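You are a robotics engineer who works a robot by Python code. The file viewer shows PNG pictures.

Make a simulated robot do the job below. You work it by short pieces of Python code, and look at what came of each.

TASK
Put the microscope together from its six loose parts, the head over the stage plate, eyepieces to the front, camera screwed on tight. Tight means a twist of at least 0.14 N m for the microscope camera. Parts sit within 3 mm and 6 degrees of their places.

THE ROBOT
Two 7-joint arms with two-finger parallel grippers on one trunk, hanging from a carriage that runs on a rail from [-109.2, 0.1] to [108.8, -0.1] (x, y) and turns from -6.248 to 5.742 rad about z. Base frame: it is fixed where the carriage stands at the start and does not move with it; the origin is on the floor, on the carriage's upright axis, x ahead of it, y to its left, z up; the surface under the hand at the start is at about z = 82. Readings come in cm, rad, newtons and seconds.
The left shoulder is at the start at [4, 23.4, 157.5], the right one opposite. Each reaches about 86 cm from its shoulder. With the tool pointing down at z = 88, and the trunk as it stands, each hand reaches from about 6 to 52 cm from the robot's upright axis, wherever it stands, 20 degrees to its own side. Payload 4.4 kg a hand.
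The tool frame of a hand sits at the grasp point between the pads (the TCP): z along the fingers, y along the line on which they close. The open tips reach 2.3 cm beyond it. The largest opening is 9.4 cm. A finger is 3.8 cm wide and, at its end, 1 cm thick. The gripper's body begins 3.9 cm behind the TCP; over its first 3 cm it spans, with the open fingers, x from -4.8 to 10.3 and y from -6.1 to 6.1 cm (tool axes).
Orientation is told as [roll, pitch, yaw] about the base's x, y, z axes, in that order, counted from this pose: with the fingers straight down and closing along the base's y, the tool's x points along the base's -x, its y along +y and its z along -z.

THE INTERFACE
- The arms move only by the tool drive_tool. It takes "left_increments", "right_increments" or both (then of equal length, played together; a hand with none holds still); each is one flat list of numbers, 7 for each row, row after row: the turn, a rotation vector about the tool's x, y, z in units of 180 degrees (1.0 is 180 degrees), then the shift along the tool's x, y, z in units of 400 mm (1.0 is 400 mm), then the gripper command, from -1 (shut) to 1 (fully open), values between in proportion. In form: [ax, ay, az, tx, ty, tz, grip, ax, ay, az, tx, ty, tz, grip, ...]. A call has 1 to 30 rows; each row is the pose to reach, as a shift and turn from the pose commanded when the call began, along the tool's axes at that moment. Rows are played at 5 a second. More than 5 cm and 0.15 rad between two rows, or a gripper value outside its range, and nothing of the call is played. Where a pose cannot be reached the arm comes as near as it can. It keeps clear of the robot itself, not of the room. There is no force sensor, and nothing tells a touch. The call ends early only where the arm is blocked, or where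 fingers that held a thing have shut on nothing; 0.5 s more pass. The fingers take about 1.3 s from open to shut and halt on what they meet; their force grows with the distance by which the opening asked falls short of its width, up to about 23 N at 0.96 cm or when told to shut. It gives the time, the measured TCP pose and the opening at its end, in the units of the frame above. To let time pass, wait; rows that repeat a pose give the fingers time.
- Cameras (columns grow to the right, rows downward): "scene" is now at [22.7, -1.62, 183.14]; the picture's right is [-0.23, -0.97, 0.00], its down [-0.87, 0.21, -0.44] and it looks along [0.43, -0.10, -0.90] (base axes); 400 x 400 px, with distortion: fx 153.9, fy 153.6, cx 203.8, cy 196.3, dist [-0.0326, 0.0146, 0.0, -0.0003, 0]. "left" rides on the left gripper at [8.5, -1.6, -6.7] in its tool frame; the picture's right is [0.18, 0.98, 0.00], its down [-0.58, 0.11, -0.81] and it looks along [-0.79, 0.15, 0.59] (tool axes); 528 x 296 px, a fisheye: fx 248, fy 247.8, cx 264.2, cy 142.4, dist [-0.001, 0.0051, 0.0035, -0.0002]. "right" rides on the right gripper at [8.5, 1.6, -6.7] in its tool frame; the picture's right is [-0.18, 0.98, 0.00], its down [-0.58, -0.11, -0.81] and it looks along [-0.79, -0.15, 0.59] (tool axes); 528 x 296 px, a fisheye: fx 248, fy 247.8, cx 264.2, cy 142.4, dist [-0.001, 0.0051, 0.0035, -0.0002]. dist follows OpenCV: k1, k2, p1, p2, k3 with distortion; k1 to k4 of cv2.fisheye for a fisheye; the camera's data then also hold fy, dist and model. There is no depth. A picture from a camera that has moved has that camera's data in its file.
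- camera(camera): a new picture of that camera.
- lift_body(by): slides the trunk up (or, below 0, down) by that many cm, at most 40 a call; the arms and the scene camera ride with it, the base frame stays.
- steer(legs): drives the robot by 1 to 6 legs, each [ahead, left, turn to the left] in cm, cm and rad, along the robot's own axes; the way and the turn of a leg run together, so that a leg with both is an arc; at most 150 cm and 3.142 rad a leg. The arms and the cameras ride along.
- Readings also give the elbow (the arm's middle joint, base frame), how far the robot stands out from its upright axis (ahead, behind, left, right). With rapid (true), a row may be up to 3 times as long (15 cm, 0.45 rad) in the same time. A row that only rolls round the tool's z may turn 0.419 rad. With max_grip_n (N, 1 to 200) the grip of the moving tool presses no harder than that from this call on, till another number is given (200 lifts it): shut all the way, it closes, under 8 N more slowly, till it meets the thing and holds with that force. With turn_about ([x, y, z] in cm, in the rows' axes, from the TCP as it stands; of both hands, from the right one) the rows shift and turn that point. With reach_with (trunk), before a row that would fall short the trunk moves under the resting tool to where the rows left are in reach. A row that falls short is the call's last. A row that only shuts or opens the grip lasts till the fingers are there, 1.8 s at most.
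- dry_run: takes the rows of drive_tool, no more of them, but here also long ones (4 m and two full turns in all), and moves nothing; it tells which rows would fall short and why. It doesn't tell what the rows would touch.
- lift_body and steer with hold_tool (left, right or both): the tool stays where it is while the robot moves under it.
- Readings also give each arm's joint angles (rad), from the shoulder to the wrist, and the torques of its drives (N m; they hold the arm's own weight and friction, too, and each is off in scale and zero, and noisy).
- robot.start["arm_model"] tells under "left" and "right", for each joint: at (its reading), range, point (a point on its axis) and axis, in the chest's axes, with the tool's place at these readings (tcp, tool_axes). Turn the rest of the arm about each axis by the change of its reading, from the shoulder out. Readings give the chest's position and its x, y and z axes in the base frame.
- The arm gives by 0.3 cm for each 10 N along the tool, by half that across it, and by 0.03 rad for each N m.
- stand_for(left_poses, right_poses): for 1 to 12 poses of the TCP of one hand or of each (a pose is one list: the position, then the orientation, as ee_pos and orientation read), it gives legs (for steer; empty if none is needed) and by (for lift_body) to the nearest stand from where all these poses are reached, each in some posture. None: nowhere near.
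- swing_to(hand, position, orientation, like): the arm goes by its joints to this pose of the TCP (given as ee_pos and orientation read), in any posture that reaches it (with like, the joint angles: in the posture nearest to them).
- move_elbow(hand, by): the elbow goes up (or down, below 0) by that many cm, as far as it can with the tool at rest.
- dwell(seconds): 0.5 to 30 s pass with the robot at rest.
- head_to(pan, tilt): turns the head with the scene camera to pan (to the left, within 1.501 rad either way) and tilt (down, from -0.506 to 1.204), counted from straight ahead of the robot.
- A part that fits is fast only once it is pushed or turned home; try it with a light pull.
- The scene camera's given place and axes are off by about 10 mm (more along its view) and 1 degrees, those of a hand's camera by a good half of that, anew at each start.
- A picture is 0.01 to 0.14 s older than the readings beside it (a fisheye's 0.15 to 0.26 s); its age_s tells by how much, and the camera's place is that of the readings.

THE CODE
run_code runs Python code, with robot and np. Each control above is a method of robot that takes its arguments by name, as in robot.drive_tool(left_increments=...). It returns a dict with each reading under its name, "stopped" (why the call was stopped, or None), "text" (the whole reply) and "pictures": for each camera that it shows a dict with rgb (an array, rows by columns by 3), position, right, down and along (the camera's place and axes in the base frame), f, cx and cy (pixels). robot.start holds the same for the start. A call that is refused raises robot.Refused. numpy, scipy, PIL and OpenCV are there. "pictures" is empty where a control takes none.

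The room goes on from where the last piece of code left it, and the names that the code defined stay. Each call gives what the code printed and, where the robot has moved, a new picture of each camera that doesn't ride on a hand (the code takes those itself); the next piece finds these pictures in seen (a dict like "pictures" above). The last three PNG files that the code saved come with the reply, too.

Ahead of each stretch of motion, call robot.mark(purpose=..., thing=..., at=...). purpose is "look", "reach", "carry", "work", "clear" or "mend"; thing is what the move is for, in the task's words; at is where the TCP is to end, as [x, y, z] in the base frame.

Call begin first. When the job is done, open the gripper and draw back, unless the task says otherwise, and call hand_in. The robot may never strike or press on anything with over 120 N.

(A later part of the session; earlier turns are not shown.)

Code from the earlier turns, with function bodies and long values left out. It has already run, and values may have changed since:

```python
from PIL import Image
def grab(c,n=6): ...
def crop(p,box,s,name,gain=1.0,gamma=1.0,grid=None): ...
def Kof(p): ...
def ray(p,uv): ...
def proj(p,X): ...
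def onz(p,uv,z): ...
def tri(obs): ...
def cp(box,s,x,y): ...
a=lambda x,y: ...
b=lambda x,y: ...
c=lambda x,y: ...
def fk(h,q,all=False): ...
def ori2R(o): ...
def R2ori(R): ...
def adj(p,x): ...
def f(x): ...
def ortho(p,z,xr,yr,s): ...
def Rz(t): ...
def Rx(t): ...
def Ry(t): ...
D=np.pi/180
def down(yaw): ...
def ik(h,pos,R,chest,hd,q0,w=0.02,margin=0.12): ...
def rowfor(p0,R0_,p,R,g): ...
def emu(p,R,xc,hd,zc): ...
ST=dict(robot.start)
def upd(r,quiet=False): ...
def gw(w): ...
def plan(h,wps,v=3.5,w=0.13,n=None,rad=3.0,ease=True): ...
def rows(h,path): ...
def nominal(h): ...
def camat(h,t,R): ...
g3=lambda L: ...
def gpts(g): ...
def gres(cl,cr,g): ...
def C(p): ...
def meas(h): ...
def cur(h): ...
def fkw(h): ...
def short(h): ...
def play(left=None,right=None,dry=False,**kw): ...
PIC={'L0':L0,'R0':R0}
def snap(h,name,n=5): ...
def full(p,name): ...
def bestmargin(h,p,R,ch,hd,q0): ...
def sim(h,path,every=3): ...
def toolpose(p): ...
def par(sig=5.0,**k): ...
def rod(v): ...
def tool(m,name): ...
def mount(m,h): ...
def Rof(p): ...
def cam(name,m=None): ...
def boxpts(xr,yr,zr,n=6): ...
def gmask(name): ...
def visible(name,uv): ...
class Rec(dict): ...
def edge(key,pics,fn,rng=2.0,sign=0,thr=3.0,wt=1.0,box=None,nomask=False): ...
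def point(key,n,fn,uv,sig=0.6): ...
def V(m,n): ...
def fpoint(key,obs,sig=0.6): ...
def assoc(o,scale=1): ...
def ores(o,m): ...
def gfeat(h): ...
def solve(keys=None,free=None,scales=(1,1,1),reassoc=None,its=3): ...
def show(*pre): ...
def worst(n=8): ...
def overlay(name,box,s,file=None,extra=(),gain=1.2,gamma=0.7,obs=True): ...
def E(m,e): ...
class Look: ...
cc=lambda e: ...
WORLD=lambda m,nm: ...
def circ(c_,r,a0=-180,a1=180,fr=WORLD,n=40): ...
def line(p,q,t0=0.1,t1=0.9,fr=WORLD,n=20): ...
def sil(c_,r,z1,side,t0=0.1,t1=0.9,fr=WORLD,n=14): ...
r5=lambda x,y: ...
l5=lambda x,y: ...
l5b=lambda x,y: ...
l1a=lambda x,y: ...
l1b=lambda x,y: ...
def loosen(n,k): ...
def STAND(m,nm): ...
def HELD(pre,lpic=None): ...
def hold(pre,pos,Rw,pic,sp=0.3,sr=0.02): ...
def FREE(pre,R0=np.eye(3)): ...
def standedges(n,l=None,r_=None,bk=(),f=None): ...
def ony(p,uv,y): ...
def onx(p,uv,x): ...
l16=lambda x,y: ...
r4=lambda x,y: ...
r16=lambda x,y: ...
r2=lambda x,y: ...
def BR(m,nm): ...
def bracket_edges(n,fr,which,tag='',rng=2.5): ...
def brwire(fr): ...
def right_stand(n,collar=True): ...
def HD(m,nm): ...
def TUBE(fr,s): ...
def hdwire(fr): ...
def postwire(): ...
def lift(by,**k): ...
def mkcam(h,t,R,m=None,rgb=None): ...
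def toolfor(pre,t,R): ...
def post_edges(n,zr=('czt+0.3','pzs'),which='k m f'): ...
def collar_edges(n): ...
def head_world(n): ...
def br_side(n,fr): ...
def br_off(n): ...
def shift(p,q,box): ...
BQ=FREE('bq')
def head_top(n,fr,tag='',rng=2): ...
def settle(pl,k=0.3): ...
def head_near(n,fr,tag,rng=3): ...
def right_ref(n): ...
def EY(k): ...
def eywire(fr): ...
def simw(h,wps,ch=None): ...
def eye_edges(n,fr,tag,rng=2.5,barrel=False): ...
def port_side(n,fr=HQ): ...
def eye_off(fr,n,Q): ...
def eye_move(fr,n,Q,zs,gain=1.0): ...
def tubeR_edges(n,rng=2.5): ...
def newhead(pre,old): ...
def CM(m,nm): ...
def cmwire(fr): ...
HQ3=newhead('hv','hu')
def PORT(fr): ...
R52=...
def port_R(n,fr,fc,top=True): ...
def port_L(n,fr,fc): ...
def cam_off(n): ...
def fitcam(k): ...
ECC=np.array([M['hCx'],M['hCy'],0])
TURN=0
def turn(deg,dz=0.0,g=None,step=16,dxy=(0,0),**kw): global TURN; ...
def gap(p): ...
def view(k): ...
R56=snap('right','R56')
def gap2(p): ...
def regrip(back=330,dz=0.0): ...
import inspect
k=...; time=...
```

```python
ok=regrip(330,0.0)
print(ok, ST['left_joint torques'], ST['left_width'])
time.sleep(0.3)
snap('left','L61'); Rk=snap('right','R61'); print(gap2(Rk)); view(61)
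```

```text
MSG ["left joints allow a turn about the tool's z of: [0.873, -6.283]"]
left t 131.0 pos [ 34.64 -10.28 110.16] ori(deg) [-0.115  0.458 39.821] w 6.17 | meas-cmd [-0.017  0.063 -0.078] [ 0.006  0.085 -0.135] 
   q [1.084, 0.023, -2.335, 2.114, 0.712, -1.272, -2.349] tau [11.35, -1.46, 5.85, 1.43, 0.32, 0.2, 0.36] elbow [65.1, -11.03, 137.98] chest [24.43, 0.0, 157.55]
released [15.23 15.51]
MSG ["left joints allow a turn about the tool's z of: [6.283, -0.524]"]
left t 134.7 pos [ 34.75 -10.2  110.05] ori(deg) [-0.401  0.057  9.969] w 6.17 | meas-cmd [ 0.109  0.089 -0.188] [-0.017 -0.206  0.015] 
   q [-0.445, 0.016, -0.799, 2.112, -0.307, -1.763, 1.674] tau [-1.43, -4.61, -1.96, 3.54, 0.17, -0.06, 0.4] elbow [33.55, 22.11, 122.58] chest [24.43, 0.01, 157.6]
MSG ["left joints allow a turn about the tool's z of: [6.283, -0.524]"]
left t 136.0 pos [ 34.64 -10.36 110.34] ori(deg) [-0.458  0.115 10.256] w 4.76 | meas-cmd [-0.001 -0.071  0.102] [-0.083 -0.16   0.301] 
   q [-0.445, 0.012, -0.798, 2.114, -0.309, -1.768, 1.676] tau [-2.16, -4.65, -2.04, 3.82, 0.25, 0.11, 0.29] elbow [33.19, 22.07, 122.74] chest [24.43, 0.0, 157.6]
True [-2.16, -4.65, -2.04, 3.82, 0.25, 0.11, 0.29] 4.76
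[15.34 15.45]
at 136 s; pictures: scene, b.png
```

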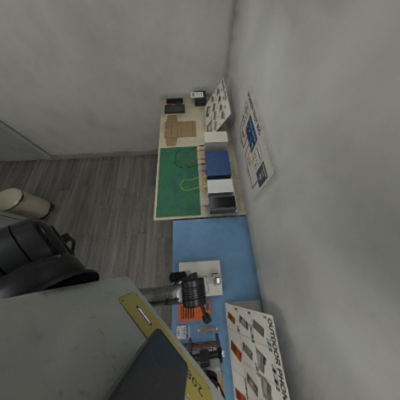

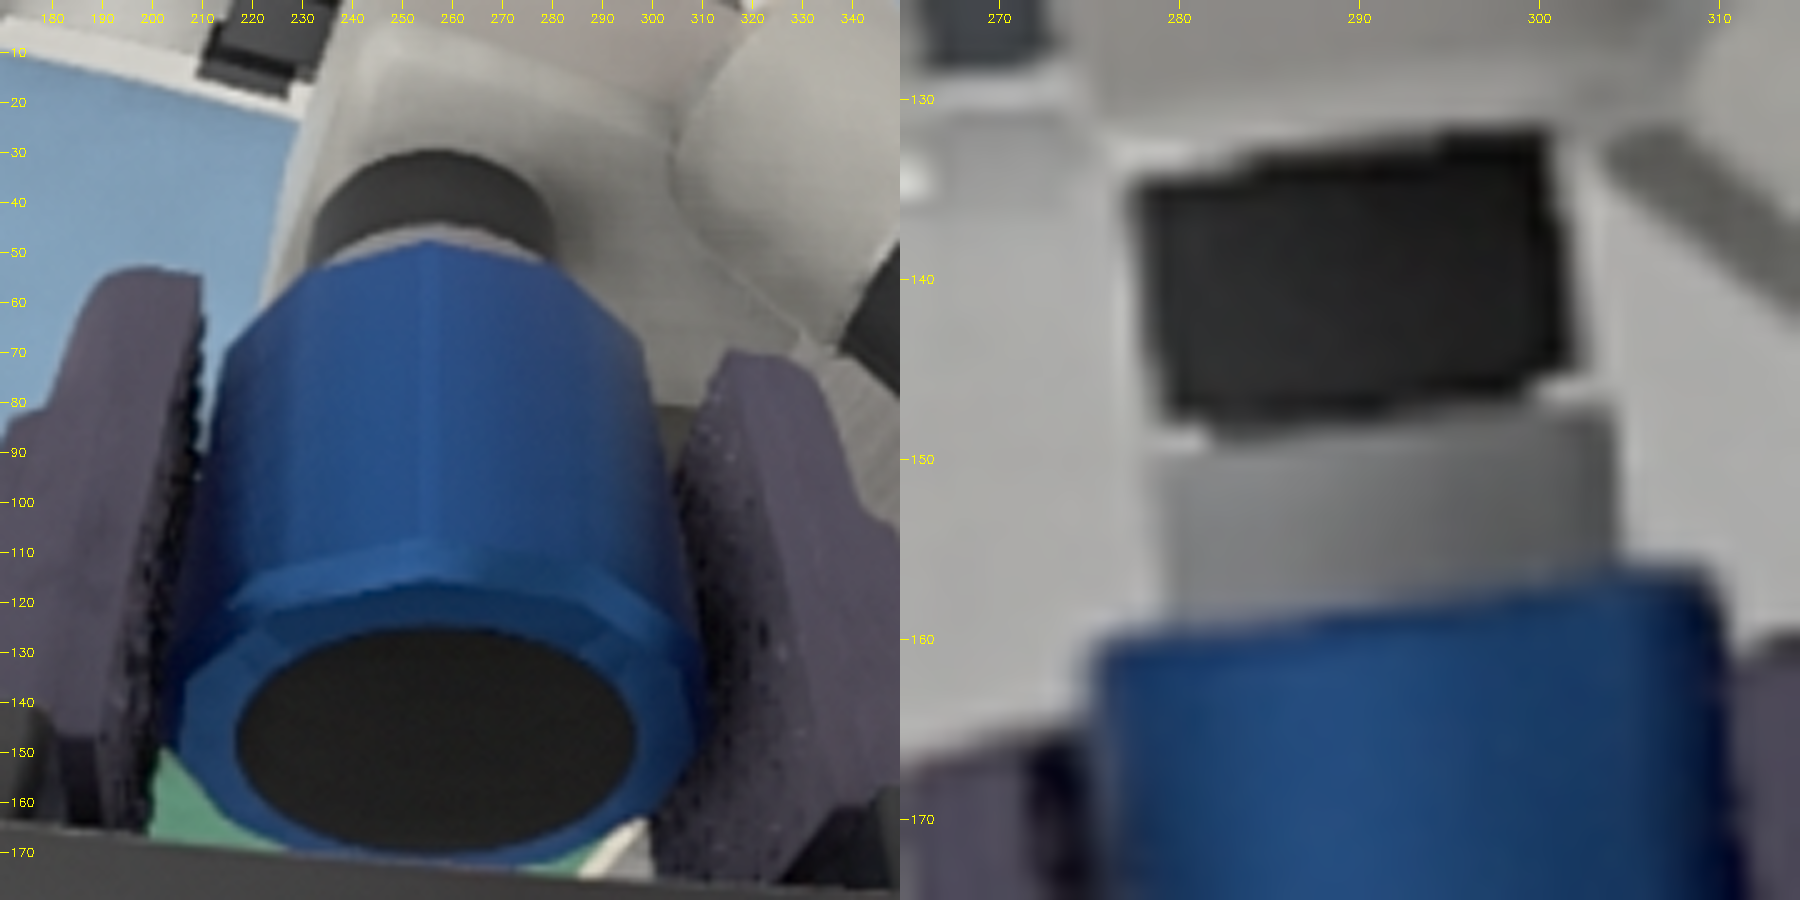

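```python
k=62
for d in (110,110,110):
    r=turn(d,-0.028,step=18)
    print(TURN,r['stopped'],r['left_joint torques'],r['left_width'],r['left_orientation'])
    time.sleep(0.3)
    snap('left','L%d'%k); Rk=snap('right','R%d'%k); print(gap2(Rk))
    view(k); k+=1
    if r['stopped'] or abs(r['left_joint torques'][6]-0.28)>0.14 or r['left_width']>4.86: break
```

```text
MSG ["left joints allow a turn about the tool's z of: [4.712, -2.443]"]
left t 138.0 pos [ 34.81 -10.19 110.01] ori(deg) [   0.      -0.229 -100.21 ] w 4.76 | meas-cmd [ 0.023 -0.008 -0.199] [ 0.162 -0.153 -0.166] 
   q [0.072, 0.312, -1.316, 2.117, 0.152, -1.826, 0.426] tau [4.31, -0.34, 2.21, 3.56, 0.06, -0.05, 0.32] elbow [53.04, 16.59, 121.18] chest [24.41, 0.0, 157.58]
800 None [4.31, -0.34, 2.21, 3.56, 0.06, -0.05, 0.32] 4.76 [0.0, -0.004, -1.749]
[15.51 15.3 ]
MSG ["left joints allow a turn about the tool's z of: [2.793, -4.363]"]
left t 139.9 pos [ 34.91 -10.31 110.18] ori(deg) [  0.458   0.286 149.943] w 4.76 | meas-cmd [ 0.073  0.045 -0.002] [-0.152 -0.211 -0.013] 
   q [0.606, 0.305, -1.852, 2.115, 0.49, -1.634, -0.939] tau [9.29, -1.94, 4.89, 3.26, -0.15, 0.24, 0.33] elbow [64.09, 4.63, 126.74] chest [24.43, 0.02, 157.58]
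910 None [9.29, -1.94, 4.89, 3.26, -0.15, 0.24, 0.33] 4.76 [0.008, 0.005, 2.617]
[14.92 14.74]
MSG ["left joints allow a turn about the tool's z of: [0.873, -6.283]"]
left t 141.8 pos [ 34.59 -10.33 110.16] ori(deg) [-0.344  0.286 39.935] w 4.76 | meas-cmd [-0.067  0.013  0.006] [-0.06  -0.194 -0.019] 
   q [1.089, 0.014, -2.344, 2.112, 0.71, -1.271, -2.337] tau [12.1, -1.94, 5.16, 1.87, 0.37, 0.31, 0.3] elbow [65.31, -11.5, 138.04] chest [24.43, -0.01, 157.58]
1020 None [12.1, -1.94, 5.16, 1.87, 0.37, 0.31, 0.3] 4.76 [-0.006, 0.005, 0.697]
[14.36 14.22]
at 142 s; pictures: scene, b.png
```

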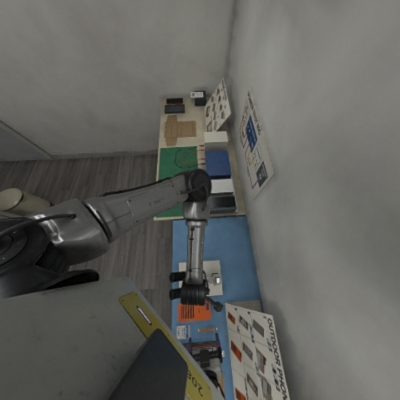

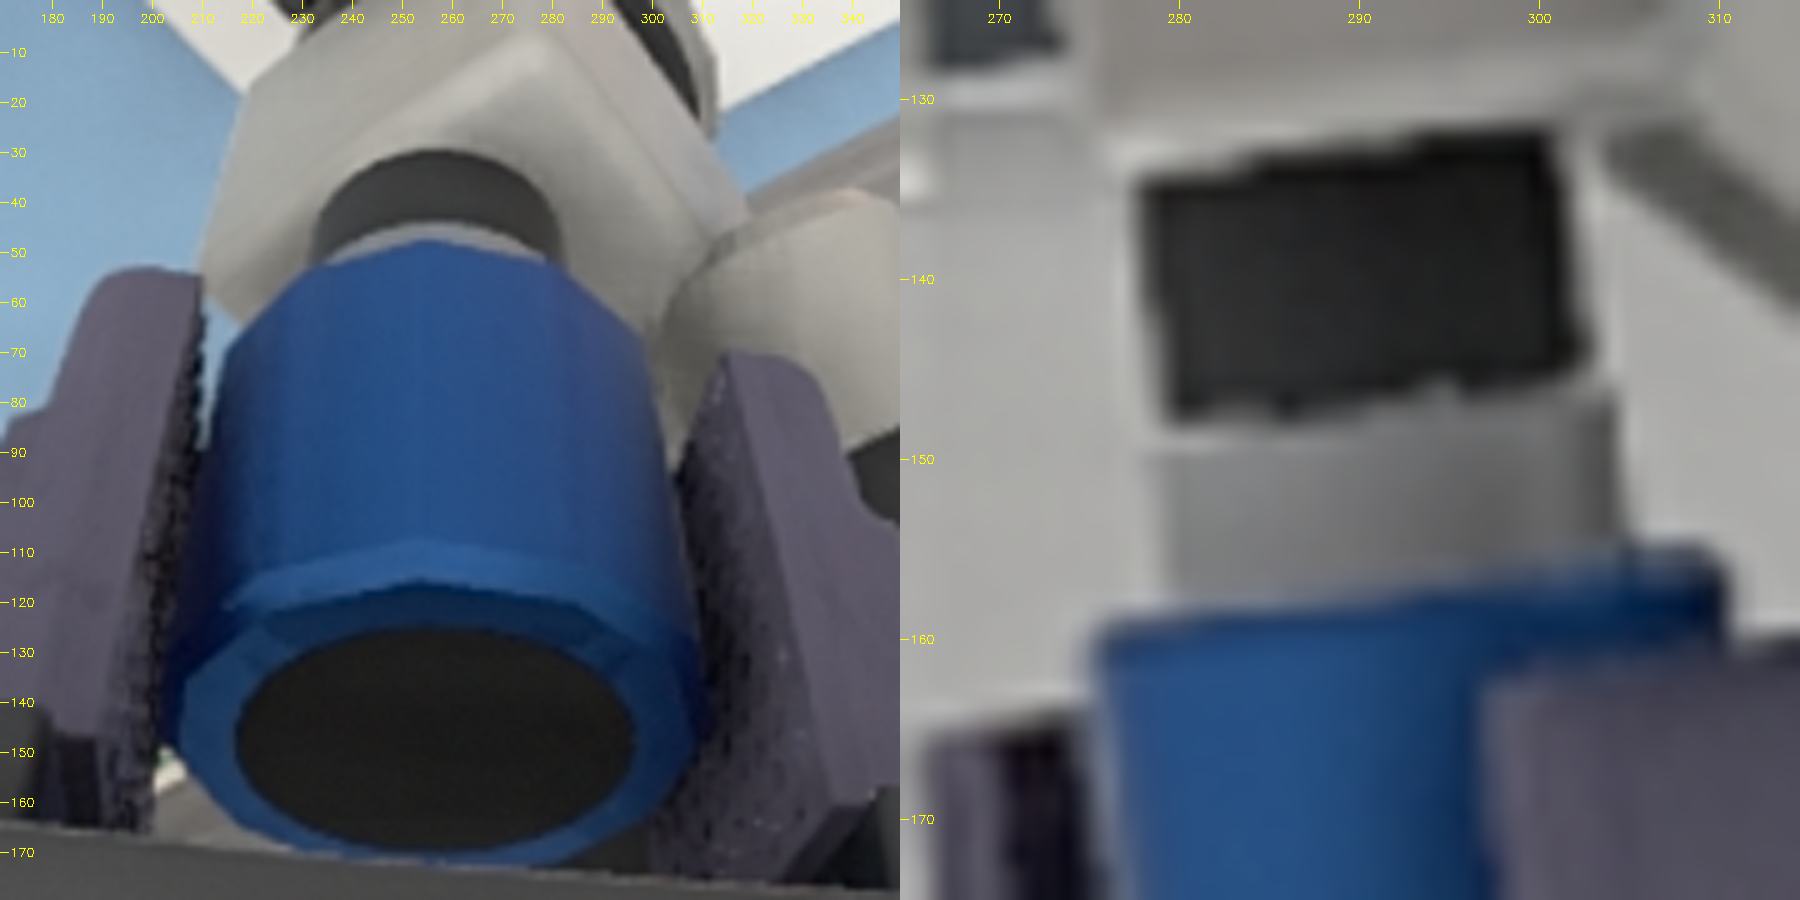

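```python
ok=regrip(330,0.0)
print(ok, ST['left_joint torques'], ST['left_width'])
time.sleep(0.3)
k=65
snap('left','L%d'%k); Rk=snap('right','R%d'%k); print(gap2(Rk)); view(k); k+=1
if ok:
  for d in (70,65,65,65,65):
    r=turn(d,-0.016,step=18)
    print(TURN,r['stopped'],r['left_joint torques'],r['left_width'],r['left_orientation'])
    time.sleep(0.3)
    snap('left','L%d'%k); Rk=snap('right','R%d'%k); print(gap2(Rk))
    view(k); k+=1
    if r['stopped'] or abs(r['left_joint torques'][6]-0.3)>0.13 or r['left_width']>4.86: break
print(k)
```

```text
MSG ["left joints allow a turn about the tool's z of: [0.873, -6.283]"]
left t 142.5 pos [ 34.59 -10.32 110.16] ori(deg) [-0.286  0.286 39.763] w 6.18 | meas-cmd [-0.067  0.023  0.006] [-0.016 -0.157 -0.191] 
   q [1.089, 0.014, -2.344, 2.112, 0.71, -1.271, -2.339] tau [12.41, -1.53, 6.09, 2.2, 0.14, 0.04, 0.24] elbow [65.31, -11.5, 138.04] chest [24.43, 0.0, 157.58]
released [14.33 14.28]
MSG ["left joints allow a turn about the tool's z of: [6.283, -0.524]"]
left t 146.2 pos [ 34.66 -10.29 110.12] ori(deg) [-0.115  0.344 10.141] w 6.18 | meas-cmd [ 0.019 -0.001 -0.034] [0.215 0.126 0.185] 
   q [-0.443, 0.014, -0.794, 2.114, -0.3, -1.772, 1.67] tau [-1.3, -3.97, -1.86, 3.82, 0.16, 0.15, 0.28] elbow [33.26, 22.29, 122.93] chest [24.44, 0.0, 157.55]
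MSG ["left joints allow a turn about the tool's z of: [6.283, -0.524]"]
left t 147.7 pos [ 34.66 -10.32 110.13] ori(deg) [-0.344  0.344 10.027] w 4.73 | meas-cmd [ 0.019 -0.031 -0.024] [-0.01   0.086  0.072] 
   q [-0.443, 0.014, -0.794, 2.114, -0.302, -1.768, 1.672] tau [-2.09, -3.58, -1.65, 4.24, 0.19, 0.1, 0.21] elbow [33.26, 22.29, 122.93] chest [24.43, 0.0, 157.55]
True [-2.09, -3.58, -1.65, 4.24, 0.19, 0.1, 0.21] 4.73
[14.43 14.47]
MSG ["left joints allow a turn about the tool's z of: [5.411, -1.745]"]
left t 149.2 pos [ 34.67 -10.28 110.13] ori(deg) [ -0.286  -0.286 -60.218] w 4.71 | meas-cmd [-0.041 -0.097 -0.007] [-0.003 -0.088 -0.174] 
   q [-0.122, 0.243, -1.122, 2.115, -0.005, -1.836, 0.895] tau [1.11, -2.37, 0.94, 4.24, 0.41, 0.03, 0.31] elbow [46.54, 19.85, 120.31] chest [24.43, 0.0, 157.56]
1090 None [1.11, -2.37, 0.94, 4.24, 0.41, 0.03, 0.31] 4.71 [-0.005, -0.005, -1.051]
[14.33 14.18]
MSG ["left joints allow a turn about the tool's z of: [4.363, -2.967]"]
left t 150.5 pos [ 34.82 -10.19 110.17] ori(deg) [   0.458   -0.286 -125.134] w 4.71 | meas-cmd [-0.008  0.017  0.049] [-0.11  -0.404 -0.087] 
   q [0.202, 0.335, -1.45, 2.115, 0.239, -1.794, 0.136] tau [3.71, -0.59, 1.84, 2.69, 0.35, -0.07, 0.27] elbow [56.3, 14.03, 122.13] chest [24.42, -0.01, 157.57]
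1155 None [3.71, -0.59, 1.84, 2.69, 0.35, -0.07, 0.27] 4.71 [0.008, -0.005, -2.184]
[14.1  14.18]
MSG ["left joints allow a turn about the tool's z of: [3.142, -4.014]"]
left t 151.8 pos [ 34.87 -10.24 110.16] ori(deg) [  0.573  -0.172 169.997] w 4.71 | meas-cmd [0.014 0.082 0.054] [-0.146  0.076  0.042] 
   q [0.517, 0.328, -1.765, 2.115, 0.442, -1.672, -0.677] tau [8.25, -0.99, 3.7, 2.81, 0.24, -0.28, 0.33] elbow [62.8, 6.82, 125.48] chest [24.42, -0.01, 157.56]
1220 None [8.25, -0.99, 3.7, 2.81, 0.24, -0.28, 0.33] 4.71 [0.01, -0.003, 2.967]
[14.09 14.21]
MSG ["left joints allow a turn about the tool's z of: [2.094, -5.236]"]
left t 153.1 pos [ 34.84 -10.36 110.1 ] ori(deg) [  0.229   0.115 104.794] w 4.71 | meas-cmd [0.077 0.036 0.01 ] [ 0.218 -0.001 -0.162] 
   q [0.822, 0.216, -2.07, 2.11, 0.609, -1.497, -1.513] tau [10.64, -1.96, 5.88, 2.27, -0.11, 0.12, 0.36] elbow [66.28, -2.24, 131.32] chest [24.43, 0.01, 157.56]
1285 None [10.64, -1.96, 5.88, 2.27, -0.11, 0.12, 0.36] 4.71 [0.004, 0.002, 1.829]
[14.29 14.39]
MSG ["left joints allow a turn about the tool's z of: [0.873, -6.109]"]
left t 154.8 pos [ 34.78 -10.42 110.03] ori(deg) [-0.458  0.229 39.878] w 4.71 | meas-cmd [ 0.123 -0.077 -0.044] [-0.111 -0.312 -0.076] 
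   q [1.049, 0.051, -2.306, 2.112, 0.695, -1.312, -2.386] tau [12.11, -2.65, 6.12, 1.76, 0.26, 0.06, 0.42] elbow [65.7, -9.69, 137.13] chest [24.42, 0.0, 157.53]
1350 None [12.11, -2.65, 6.12, 1.76, 0.26, 0.06, 0.42] 4.71 [-0.008, 0.004, 0.696]
[13.88 13.98]
71
at 155 s; pictures: scene, b.png
```

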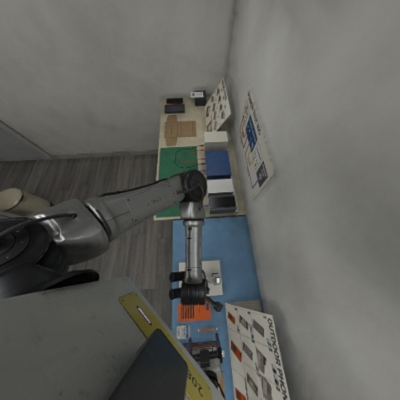

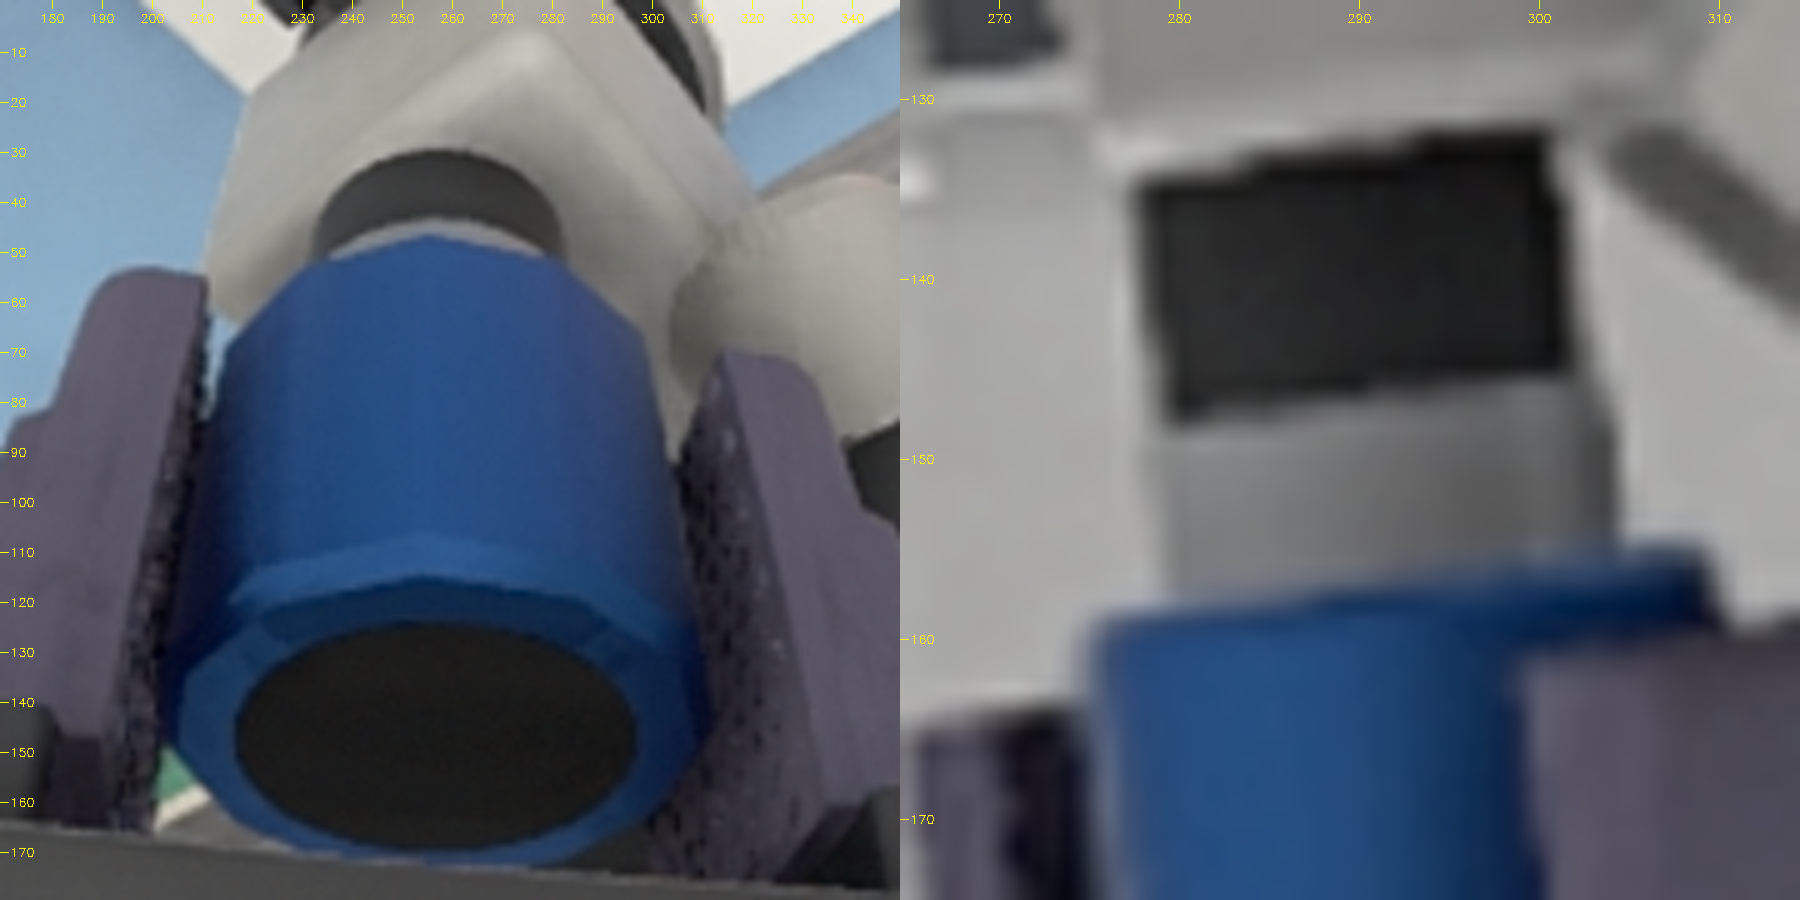

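```python
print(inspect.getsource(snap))
T=[]
for i in range(8):
    r=robot.camera(camera='right'); T.append(r.get('left_joint torques'))
print(np.array(T)); print(r.get('clock'))
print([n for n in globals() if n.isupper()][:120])
```

```text
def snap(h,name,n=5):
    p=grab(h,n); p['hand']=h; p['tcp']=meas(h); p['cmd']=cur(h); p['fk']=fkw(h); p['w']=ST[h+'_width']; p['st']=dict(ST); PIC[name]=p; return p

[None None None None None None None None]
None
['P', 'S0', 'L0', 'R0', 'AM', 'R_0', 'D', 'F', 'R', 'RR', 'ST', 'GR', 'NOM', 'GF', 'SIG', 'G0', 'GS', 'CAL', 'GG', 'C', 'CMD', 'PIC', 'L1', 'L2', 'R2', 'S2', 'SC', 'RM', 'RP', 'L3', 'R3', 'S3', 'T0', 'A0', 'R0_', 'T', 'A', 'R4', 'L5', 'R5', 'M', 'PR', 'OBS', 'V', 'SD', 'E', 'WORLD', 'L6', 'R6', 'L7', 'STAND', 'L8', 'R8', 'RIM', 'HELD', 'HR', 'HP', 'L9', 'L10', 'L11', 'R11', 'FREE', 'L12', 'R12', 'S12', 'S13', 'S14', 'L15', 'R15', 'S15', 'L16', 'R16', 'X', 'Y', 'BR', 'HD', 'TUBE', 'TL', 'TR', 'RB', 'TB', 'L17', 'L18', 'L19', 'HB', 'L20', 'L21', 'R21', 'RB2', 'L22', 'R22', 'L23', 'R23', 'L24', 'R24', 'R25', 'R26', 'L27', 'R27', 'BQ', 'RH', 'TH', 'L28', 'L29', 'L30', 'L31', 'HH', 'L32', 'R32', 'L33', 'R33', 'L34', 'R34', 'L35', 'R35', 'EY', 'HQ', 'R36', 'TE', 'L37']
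at 155 s; pictures: none, as the robot has not moved
```

```python
def edge(a_,c0,c1,r0,r1):
    v=a_[:,c0:c1].mean(1); return r0+np.sum(np.clip((v[r0:r1+1]-v[r1])/(v[r0]-v[r1]),-0.3,1.3))-0.5
for k in range(50,71):
    n='R%d'%k
    if n not in PIC: continue
    p=PIC[n]; a=p['rgb'].astype(float); g=a.mean(2)
    base=edge(g,282,298,128,138)
    bl=edge(g,282,296,154,163)
    st=p['st']
    print(n, round(st['clock'],1), round(st['left_orientation'][2]/D), st['left_width'], st['left_joint torques'][6], 'base',round(base,2),'blue',round(bl,2),'diff',round(bl-base,2), gap2(p))
```

```text
R50 106.4 -37 6.9 0.29 base 133.33 blue 164.01 diff 30.68 [16.63 17.13]
R52 111.7 40 4.7 0.29 base 133.0 blue 155.93 diff 22.93 [18.14 18.69]
R53 112.8 40 4.7 0.38 base 133.36 blue 159.07 diff 25.7 [16.61 17.39]
R54 115.0 -80 4.72 0.25 base 132.65 blue 159.77 diff 27.13 [16.72 16.78]
R55 117.4 130 4.72 0.27 base 132.69 blue 159.44 diff 26.75 [16.21 16.45]
R56 119.0 40 4.72 0.35 base 133.12 blue 158.61 diff 25.49 [15.81 16.1 ]
R57 124.7 10 4.81 0.23 base 132.93 blue 158.59 diff 25.66 [16.11 16.26]
R58 126.7 -110 4.8 0.31 base 132.97 blue 158.88 diff 25.91 [15.68 16.01]
R59 128.5 145 4.8 0.28 base 132.91 blue 158.95 diff 26.04 [15.31 15.88]
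R60 130.3 40 4.8 0.23 base 132.8 blue 158.27 diff 25.46 [15.45 15.56]
R61 136.0 10 4.76 0.29 base 132.93 blue 157.99 diff 25.06 [15.34 15.45]
R62 138.0 -100 4.76 0.32 base 132.56 blue 158.44 diff 25.89 [15.51 15.3 ]
R63 139.9 150 4.76 0.33 base 132.86 blue 158.42 diff 25.56 [14.92 14.74]
R64 141.8 40 4.76 0.3 base 133.09 blue 157.35 diff 24.26 [14.36 14.22]
R65 147.7 10 4.73 0.21 base 133.07 blue 157.48 diff 24.4 [14.43 14.47]
R66 149.2 -60 4.71 0.31 base 132.8 blue 157.63 diff 24.84 [14.33 14.18]
R67 150.5 -125 4.71 0.27 base 132.8 blue 156.54 diff 23.74 [14.1  14.18]
R68 151.8 170 4.71 0.33 base 132.93 blue 157.59 diff 24.66 [14.09 14.21]
R69 153.1 105 4.71 0.36 base 132.65 blue 156.87 diff 24.22 [14.29 14.39]
R70 154.8 40 4.71 0.42 base 132.84 blue 156.83 diff 23.98 [13.88 13.98]
at 155 s; pictures: none, as the robot has not moved
```

```python
ok=regrip(330,0.0)
print(ok, ST['left_joint torques'], ST['left_width'])
w0=ST['left_width']
time.sleep(0.3)
k=71
snap('left','L%d'%k); Rk=snap('right','R%d'%k); print(gap2(Rk)); view(k); k+=1
if ok:
  for d in (55,55,55,55,55,55):
    r=turn(d,-0.013,step=18)
    print(TURN,r['stopped'],r['left_joint torques'],r['left_width'],r['left_orientation'])
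    time.sleep(0.3)
    snap('left','L%d'%k); Rk=snap('right','R%d'%k); print(gap2(Rk))
    view(k); k+=1
    if r['stopped'] or r['left_joint torques'][6]<0.17 or r['left_joint torques'][6]>0.5 or abs(r['left_width']-w0)>0.05: break
print(k)
```

```text
MSG ["left joints allow a turn about the tool's z of: [0.873, -6.109]"]
left t 156.4 pos [ 34.78 -10.45 110.05] ori(deg) [-0.229  0.63  39.878] w 6.19 | meas-cmd [ 0.123 -0.107 -0.024] [-0.192  0.143 -0.077] 
   q [1.051, 0.056, -2.304, 2.114, 0.695, -1.304, -2.389] tau [11.28, -2.54, 5.5, 1.7, 0.08, 0.17, 0.35] elbow [65.89, -9.87, 136.94] chest [24.43, 0.0, 157.53]
released [13.79 14.05]
MSG ["left joints allow a turn about the tool's z of: [6.283, -0.349]"]
left t 160.0 pos [ 34.73 -10.36 110.04] ori(deg) [-0.057  0.229 10.199] w 6.19 | meas-cmd [ 0.089 -0.071 -0.034] [0.292 0.023 0.242] 
   q [-0.485, -0.03, -0.756, 2.112, -0.347, -1.751, 1.611] tau [-2.13, -4.59, -2.63, 3.98, 0.24, 0.2, 0.27] elbow [31.04, 22.07, 123.19] chest [24.42, 0.0, 157.53]
MSG ["left joints allow a turn about the tool's z of: [6.283, -0.349]"]
left t 161.4 pos [ 34.71 -10.41 110.04] ori(deg) [-0.516  0.172 10.256] w 4.78 | meas-cmd [ 0.069 -0.121 -0.034] [-0.149 -0.113  0.302] 
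   q [-0.487, -0.026, -0.756, 2.112, -0.347, -1.74, 1.613] tau [-2.75, -4.63, -2.07, 3.47, 0.27, -0.07, 0.33] elbow [31.12, 22.16, 123.24] chest [24.43, 0.0, 157.53]
True [-2.75, -4.63, -2.07, 3.47, 0.27, -0.07, 0.33] 4.78
[13.79 13.97]
MSG ["left joints allow a turn about the tool's z of: [5.76, -1.396]"]
left t 162.8 pos [ 34.7  -10.17 109.91] ori(deg) [ -0.458  -0.229 -45.321] w 4.78 | meas-cmd [ 0.014  0.027 -0.15 ] [-0.098 -0.03  -0.277] 
   q [-0.248, 0.176, -0.998, 2.114, -0.117, -1.822, 0.997] tau [0.37, -3.03, -0.85, 3.81, 0.33, 0.04, 0.25] elbow [42.03, 21.22, 120.93] chest [24.43, 0.0, 157.59]
1405 None [0.37, -3.03, -0.85, 3.81, 0.33, 0.04, 0.25] 4.78 [-0.008, -0.004, -0.791]
[14.06 13.92]
MSG ["left joints allow a turn about the tool's z of: [4.712, -2.269]"]
left t 164.1 pos [ 34.81 -10.14 109.91] ori(deg) [  0.115  -0.458 -99.981] w 4.78 | meas-cmd [ 0.023  0.042 -0.137] [-0.083 -0.226  0.065] 
   q [0.019, 0.298, -1.265, 2.115, 0.106, -1.829, 0.374] tau [2.99, -1.37, 0.95, 3.99, 0.49, 0.16, 0.11] elbow [51.23, 17.43, 120.62] chest [24.44, -0.01, 157.53]
1460 None [2.99, -1.37, 0.95, 3.99, 0.49, 0.16, 0.11] 4.78 [0.002, -0.008, -1.745]
[13.87 14.03]
74
at 164 s; pictures: scene, b.png
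```

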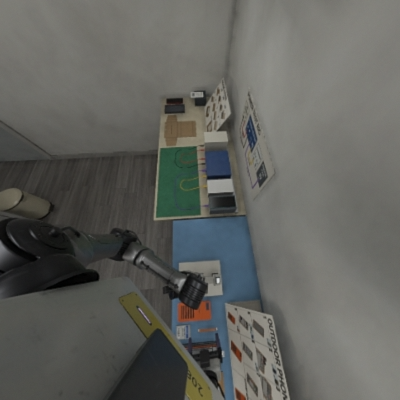

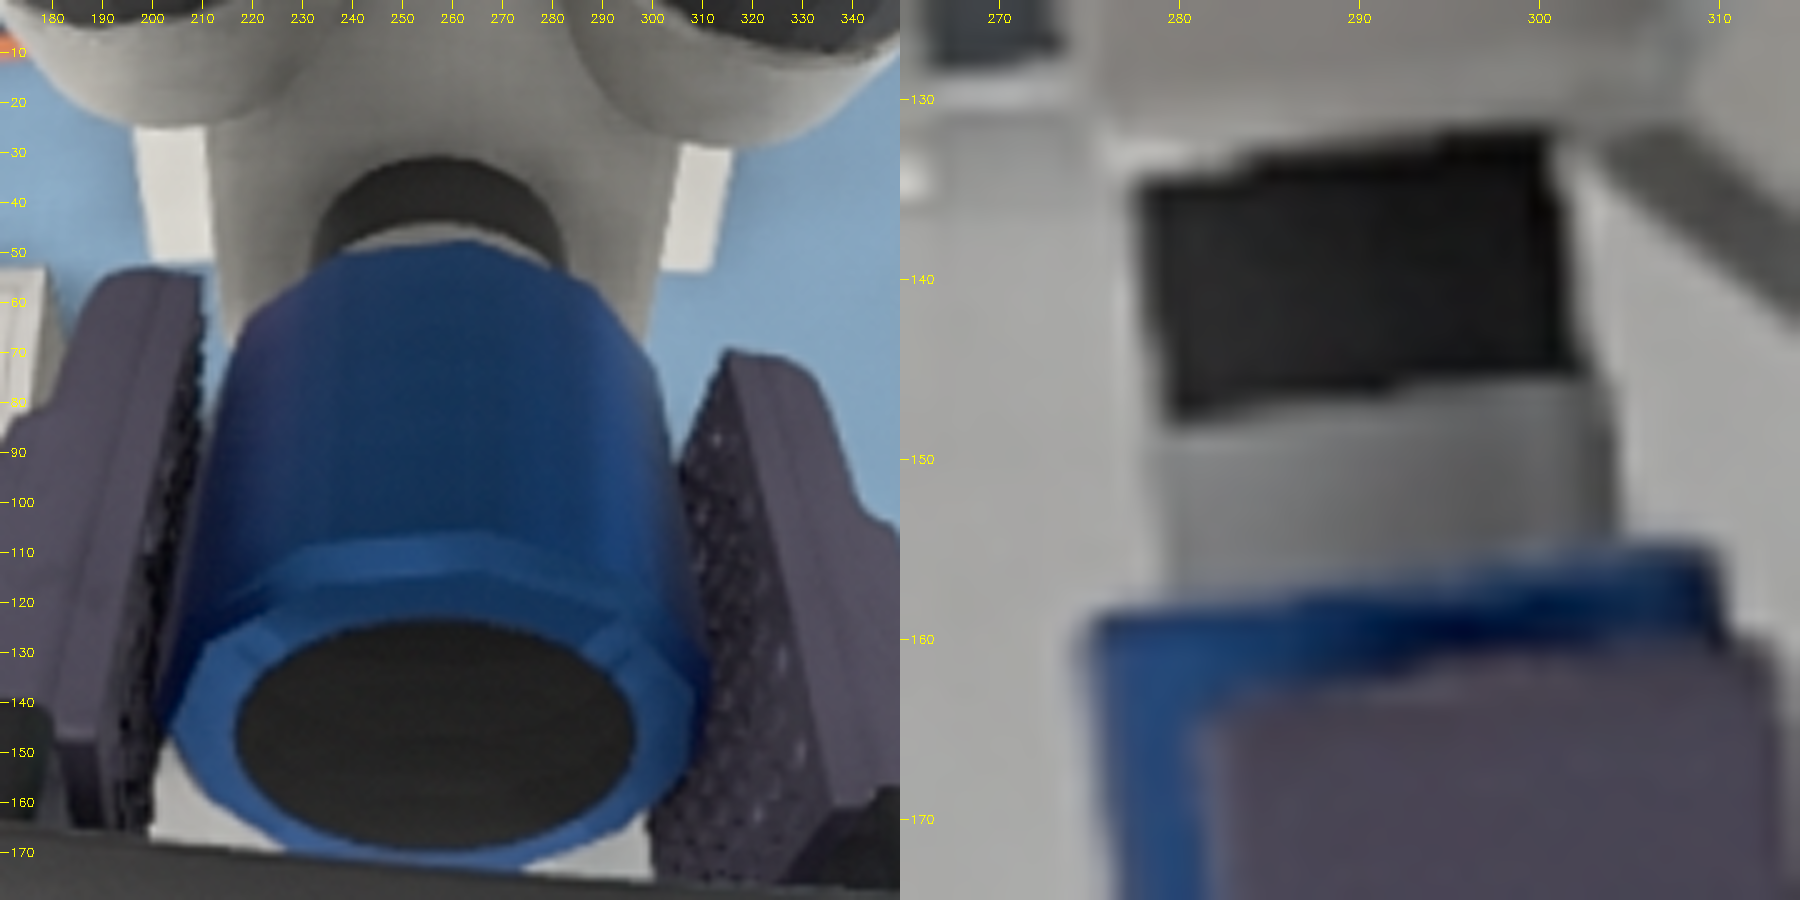

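```python
p0,R0_=cur('left')
r=play(left=[(p0,R0_,-1.0)],max_grip_n=14)
print(r['left_joint torques'],r['left_width'])
r=turn(14,0.0,step=5)
print(TURN,r['stopped'],r['left_joint torques'],r['left_width'],r['left_orientation'])
time.sleep(0.3)
snap('left','L74'); Rk=snap('right','R74'); print(gap2(Rk)); view(74)
for n in ('R71','R72','R73','R74'):
    print(n, shift(PIC['R50'],PIC[n],(190,0,225,28)), shift(PIC['R50'],PIC[n],(275,110,340,140)))
```

```text
MSG ["left joints allow a turn about the tool's z of: [4.712, -2.269]"]
left t 164.7 pos [ 34.8  -10.14 109.91] ori(deg) [  0.115  -0.286 -99.867] w 4.74 | meas-cmd [ 0.013  0.042 -0.137] [ 0.086 -0.256  0.179] 
   q [0.019, 0.298, -1.265, 2.115, 0.106, -1.829, 0.374] tau [2.24, -1.94, 1.25, 4.01, 0.26, -0.03, 0.32] elbow [51.23, 17.43, 120.62] chest [24.43, 0.0, 157.53]
[2.24, -1.94, 1.25, 4.01, 0.26, -0.03, 0.32] 4.74
MSG ["left joints allow a turn about the tool's z of: [4.538, -2.618]"]
left t 165.8 pos [ 34.78 -10.24 110.06] ori(deg) [   0.057   -0.344 -113.618] w 4.75 | meas-cmd [-0.031 -0.047  0.013] [ 0.051 -0.105  0.427] 
   q [0.086, 0.316, -1.33, 2.115, 0.159, -1.819, 0.209] tau [3.44, -1.61, 2.11, 4.37, 0.28, 0.11, 0.23] elbow [53.7, 16.48, 121.16] chest [24.42, -0.01, 157.53]
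1474 None [3.44, -1.61, 2.11, 4.37, 0.28, 0.11, 0.23] 4.75 [0.001, -0.006, -1.983]
[13.65 13.73]
R71 (array([ 0.095, -0.021]), 0.997) (array([ 1.013, -0.505]), 0.862)
R72 (array([-0.103,  0.175]), 0.997) (array([ 0.903, -0.753]), 0.844)
R73 (array([-0.219,  0.002]), 0.998) (array([ 1.232, -0.721]), 0.823)
R74 (array([0.038, 0.064]), 0.999) (array([ 1.801, -0.818]), 0.818)
at 166 s; pictures: scene, b.png
```

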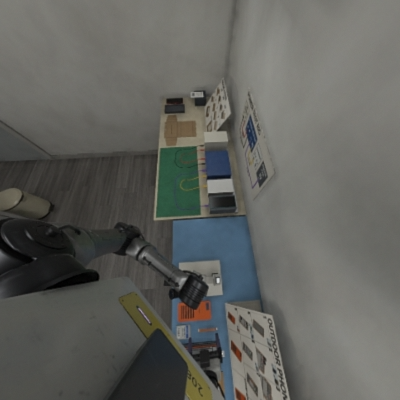

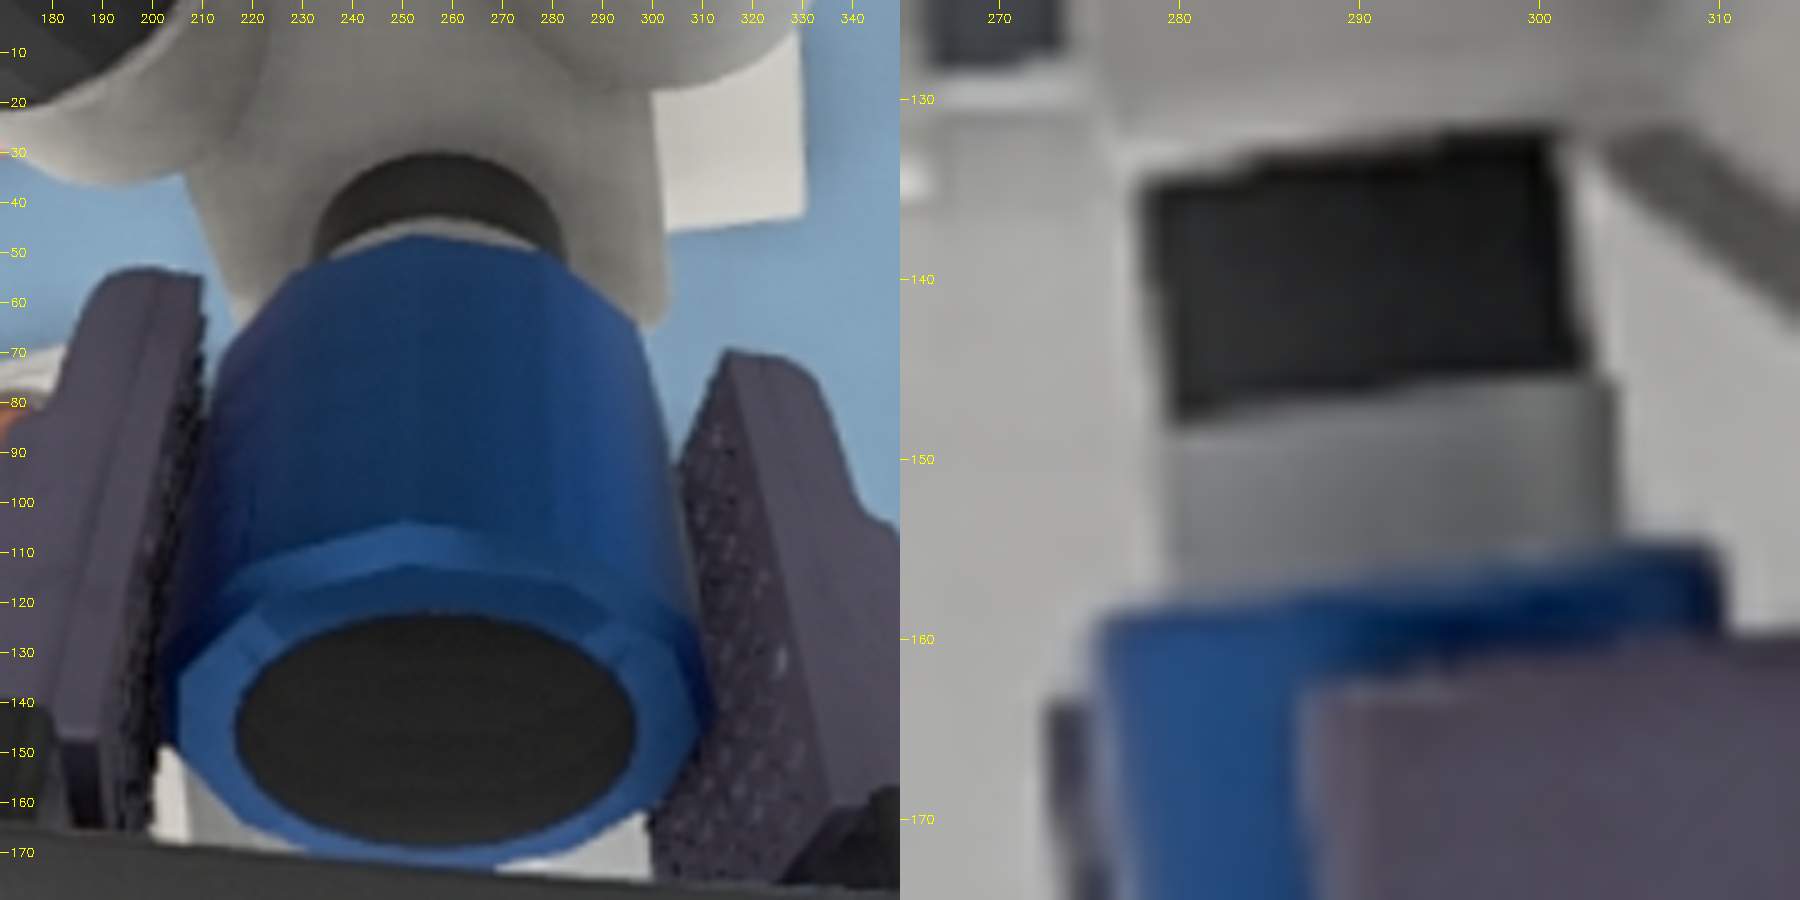

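```python
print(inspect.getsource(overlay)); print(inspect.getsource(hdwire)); print(HQ3, BQ, ECC)
ims=[overlay('L%d'%k,(195,30,320,180),4,obs=False) for k in (71,72,73,74)]
Image.fromarray(np.hstack(ims)).save('a.png')
ims=[overlay('R%d'%k,(230,40,380,190),6,obs=False) for k in (50,71,74)]
Image.fromarray(np.hstack(ims)).save('b.png')
full(PIC['L74'],'c.png')
```

```text
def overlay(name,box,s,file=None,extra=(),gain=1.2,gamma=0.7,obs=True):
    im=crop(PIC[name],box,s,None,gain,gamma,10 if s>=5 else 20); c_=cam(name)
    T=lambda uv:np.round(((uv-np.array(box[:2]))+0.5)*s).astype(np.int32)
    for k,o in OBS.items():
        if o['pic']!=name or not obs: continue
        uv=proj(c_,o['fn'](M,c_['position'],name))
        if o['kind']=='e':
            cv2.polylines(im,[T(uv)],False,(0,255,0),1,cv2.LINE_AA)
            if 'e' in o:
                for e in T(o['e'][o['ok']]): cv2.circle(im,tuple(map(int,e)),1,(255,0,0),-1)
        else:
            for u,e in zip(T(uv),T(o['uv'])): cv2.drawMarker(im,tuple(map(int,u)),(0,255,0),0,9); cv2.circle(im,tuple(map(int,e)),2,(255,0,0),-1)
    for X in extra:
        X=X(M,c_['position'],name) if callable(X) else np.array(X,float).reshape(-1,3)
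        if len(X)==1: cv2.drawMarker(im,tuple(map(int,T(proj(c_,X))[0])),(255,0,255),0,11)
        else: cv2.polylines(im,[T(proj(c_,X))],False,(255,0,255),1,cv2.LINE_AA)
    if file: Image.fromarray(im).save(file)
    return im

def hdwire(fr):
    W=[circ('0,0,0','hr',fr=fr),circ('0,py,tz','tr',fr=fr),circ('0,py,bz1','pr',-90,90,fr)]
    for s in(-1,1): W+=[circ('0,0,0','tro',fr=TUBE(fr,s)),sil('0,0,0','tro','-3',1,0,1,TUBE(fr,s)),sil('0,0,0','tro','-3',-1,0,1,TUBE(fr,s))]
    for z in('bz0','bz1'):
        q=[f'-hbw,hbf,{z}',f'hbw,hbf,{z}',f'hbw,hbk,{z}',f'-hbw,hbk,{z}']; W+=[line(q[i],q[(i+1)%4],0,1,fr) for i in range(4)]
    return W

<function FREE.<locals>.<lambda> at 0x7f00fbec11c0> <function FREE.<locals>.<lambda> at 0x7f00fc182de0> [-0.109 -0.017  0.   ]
at 166 s; pictures: a.png, c.png
```

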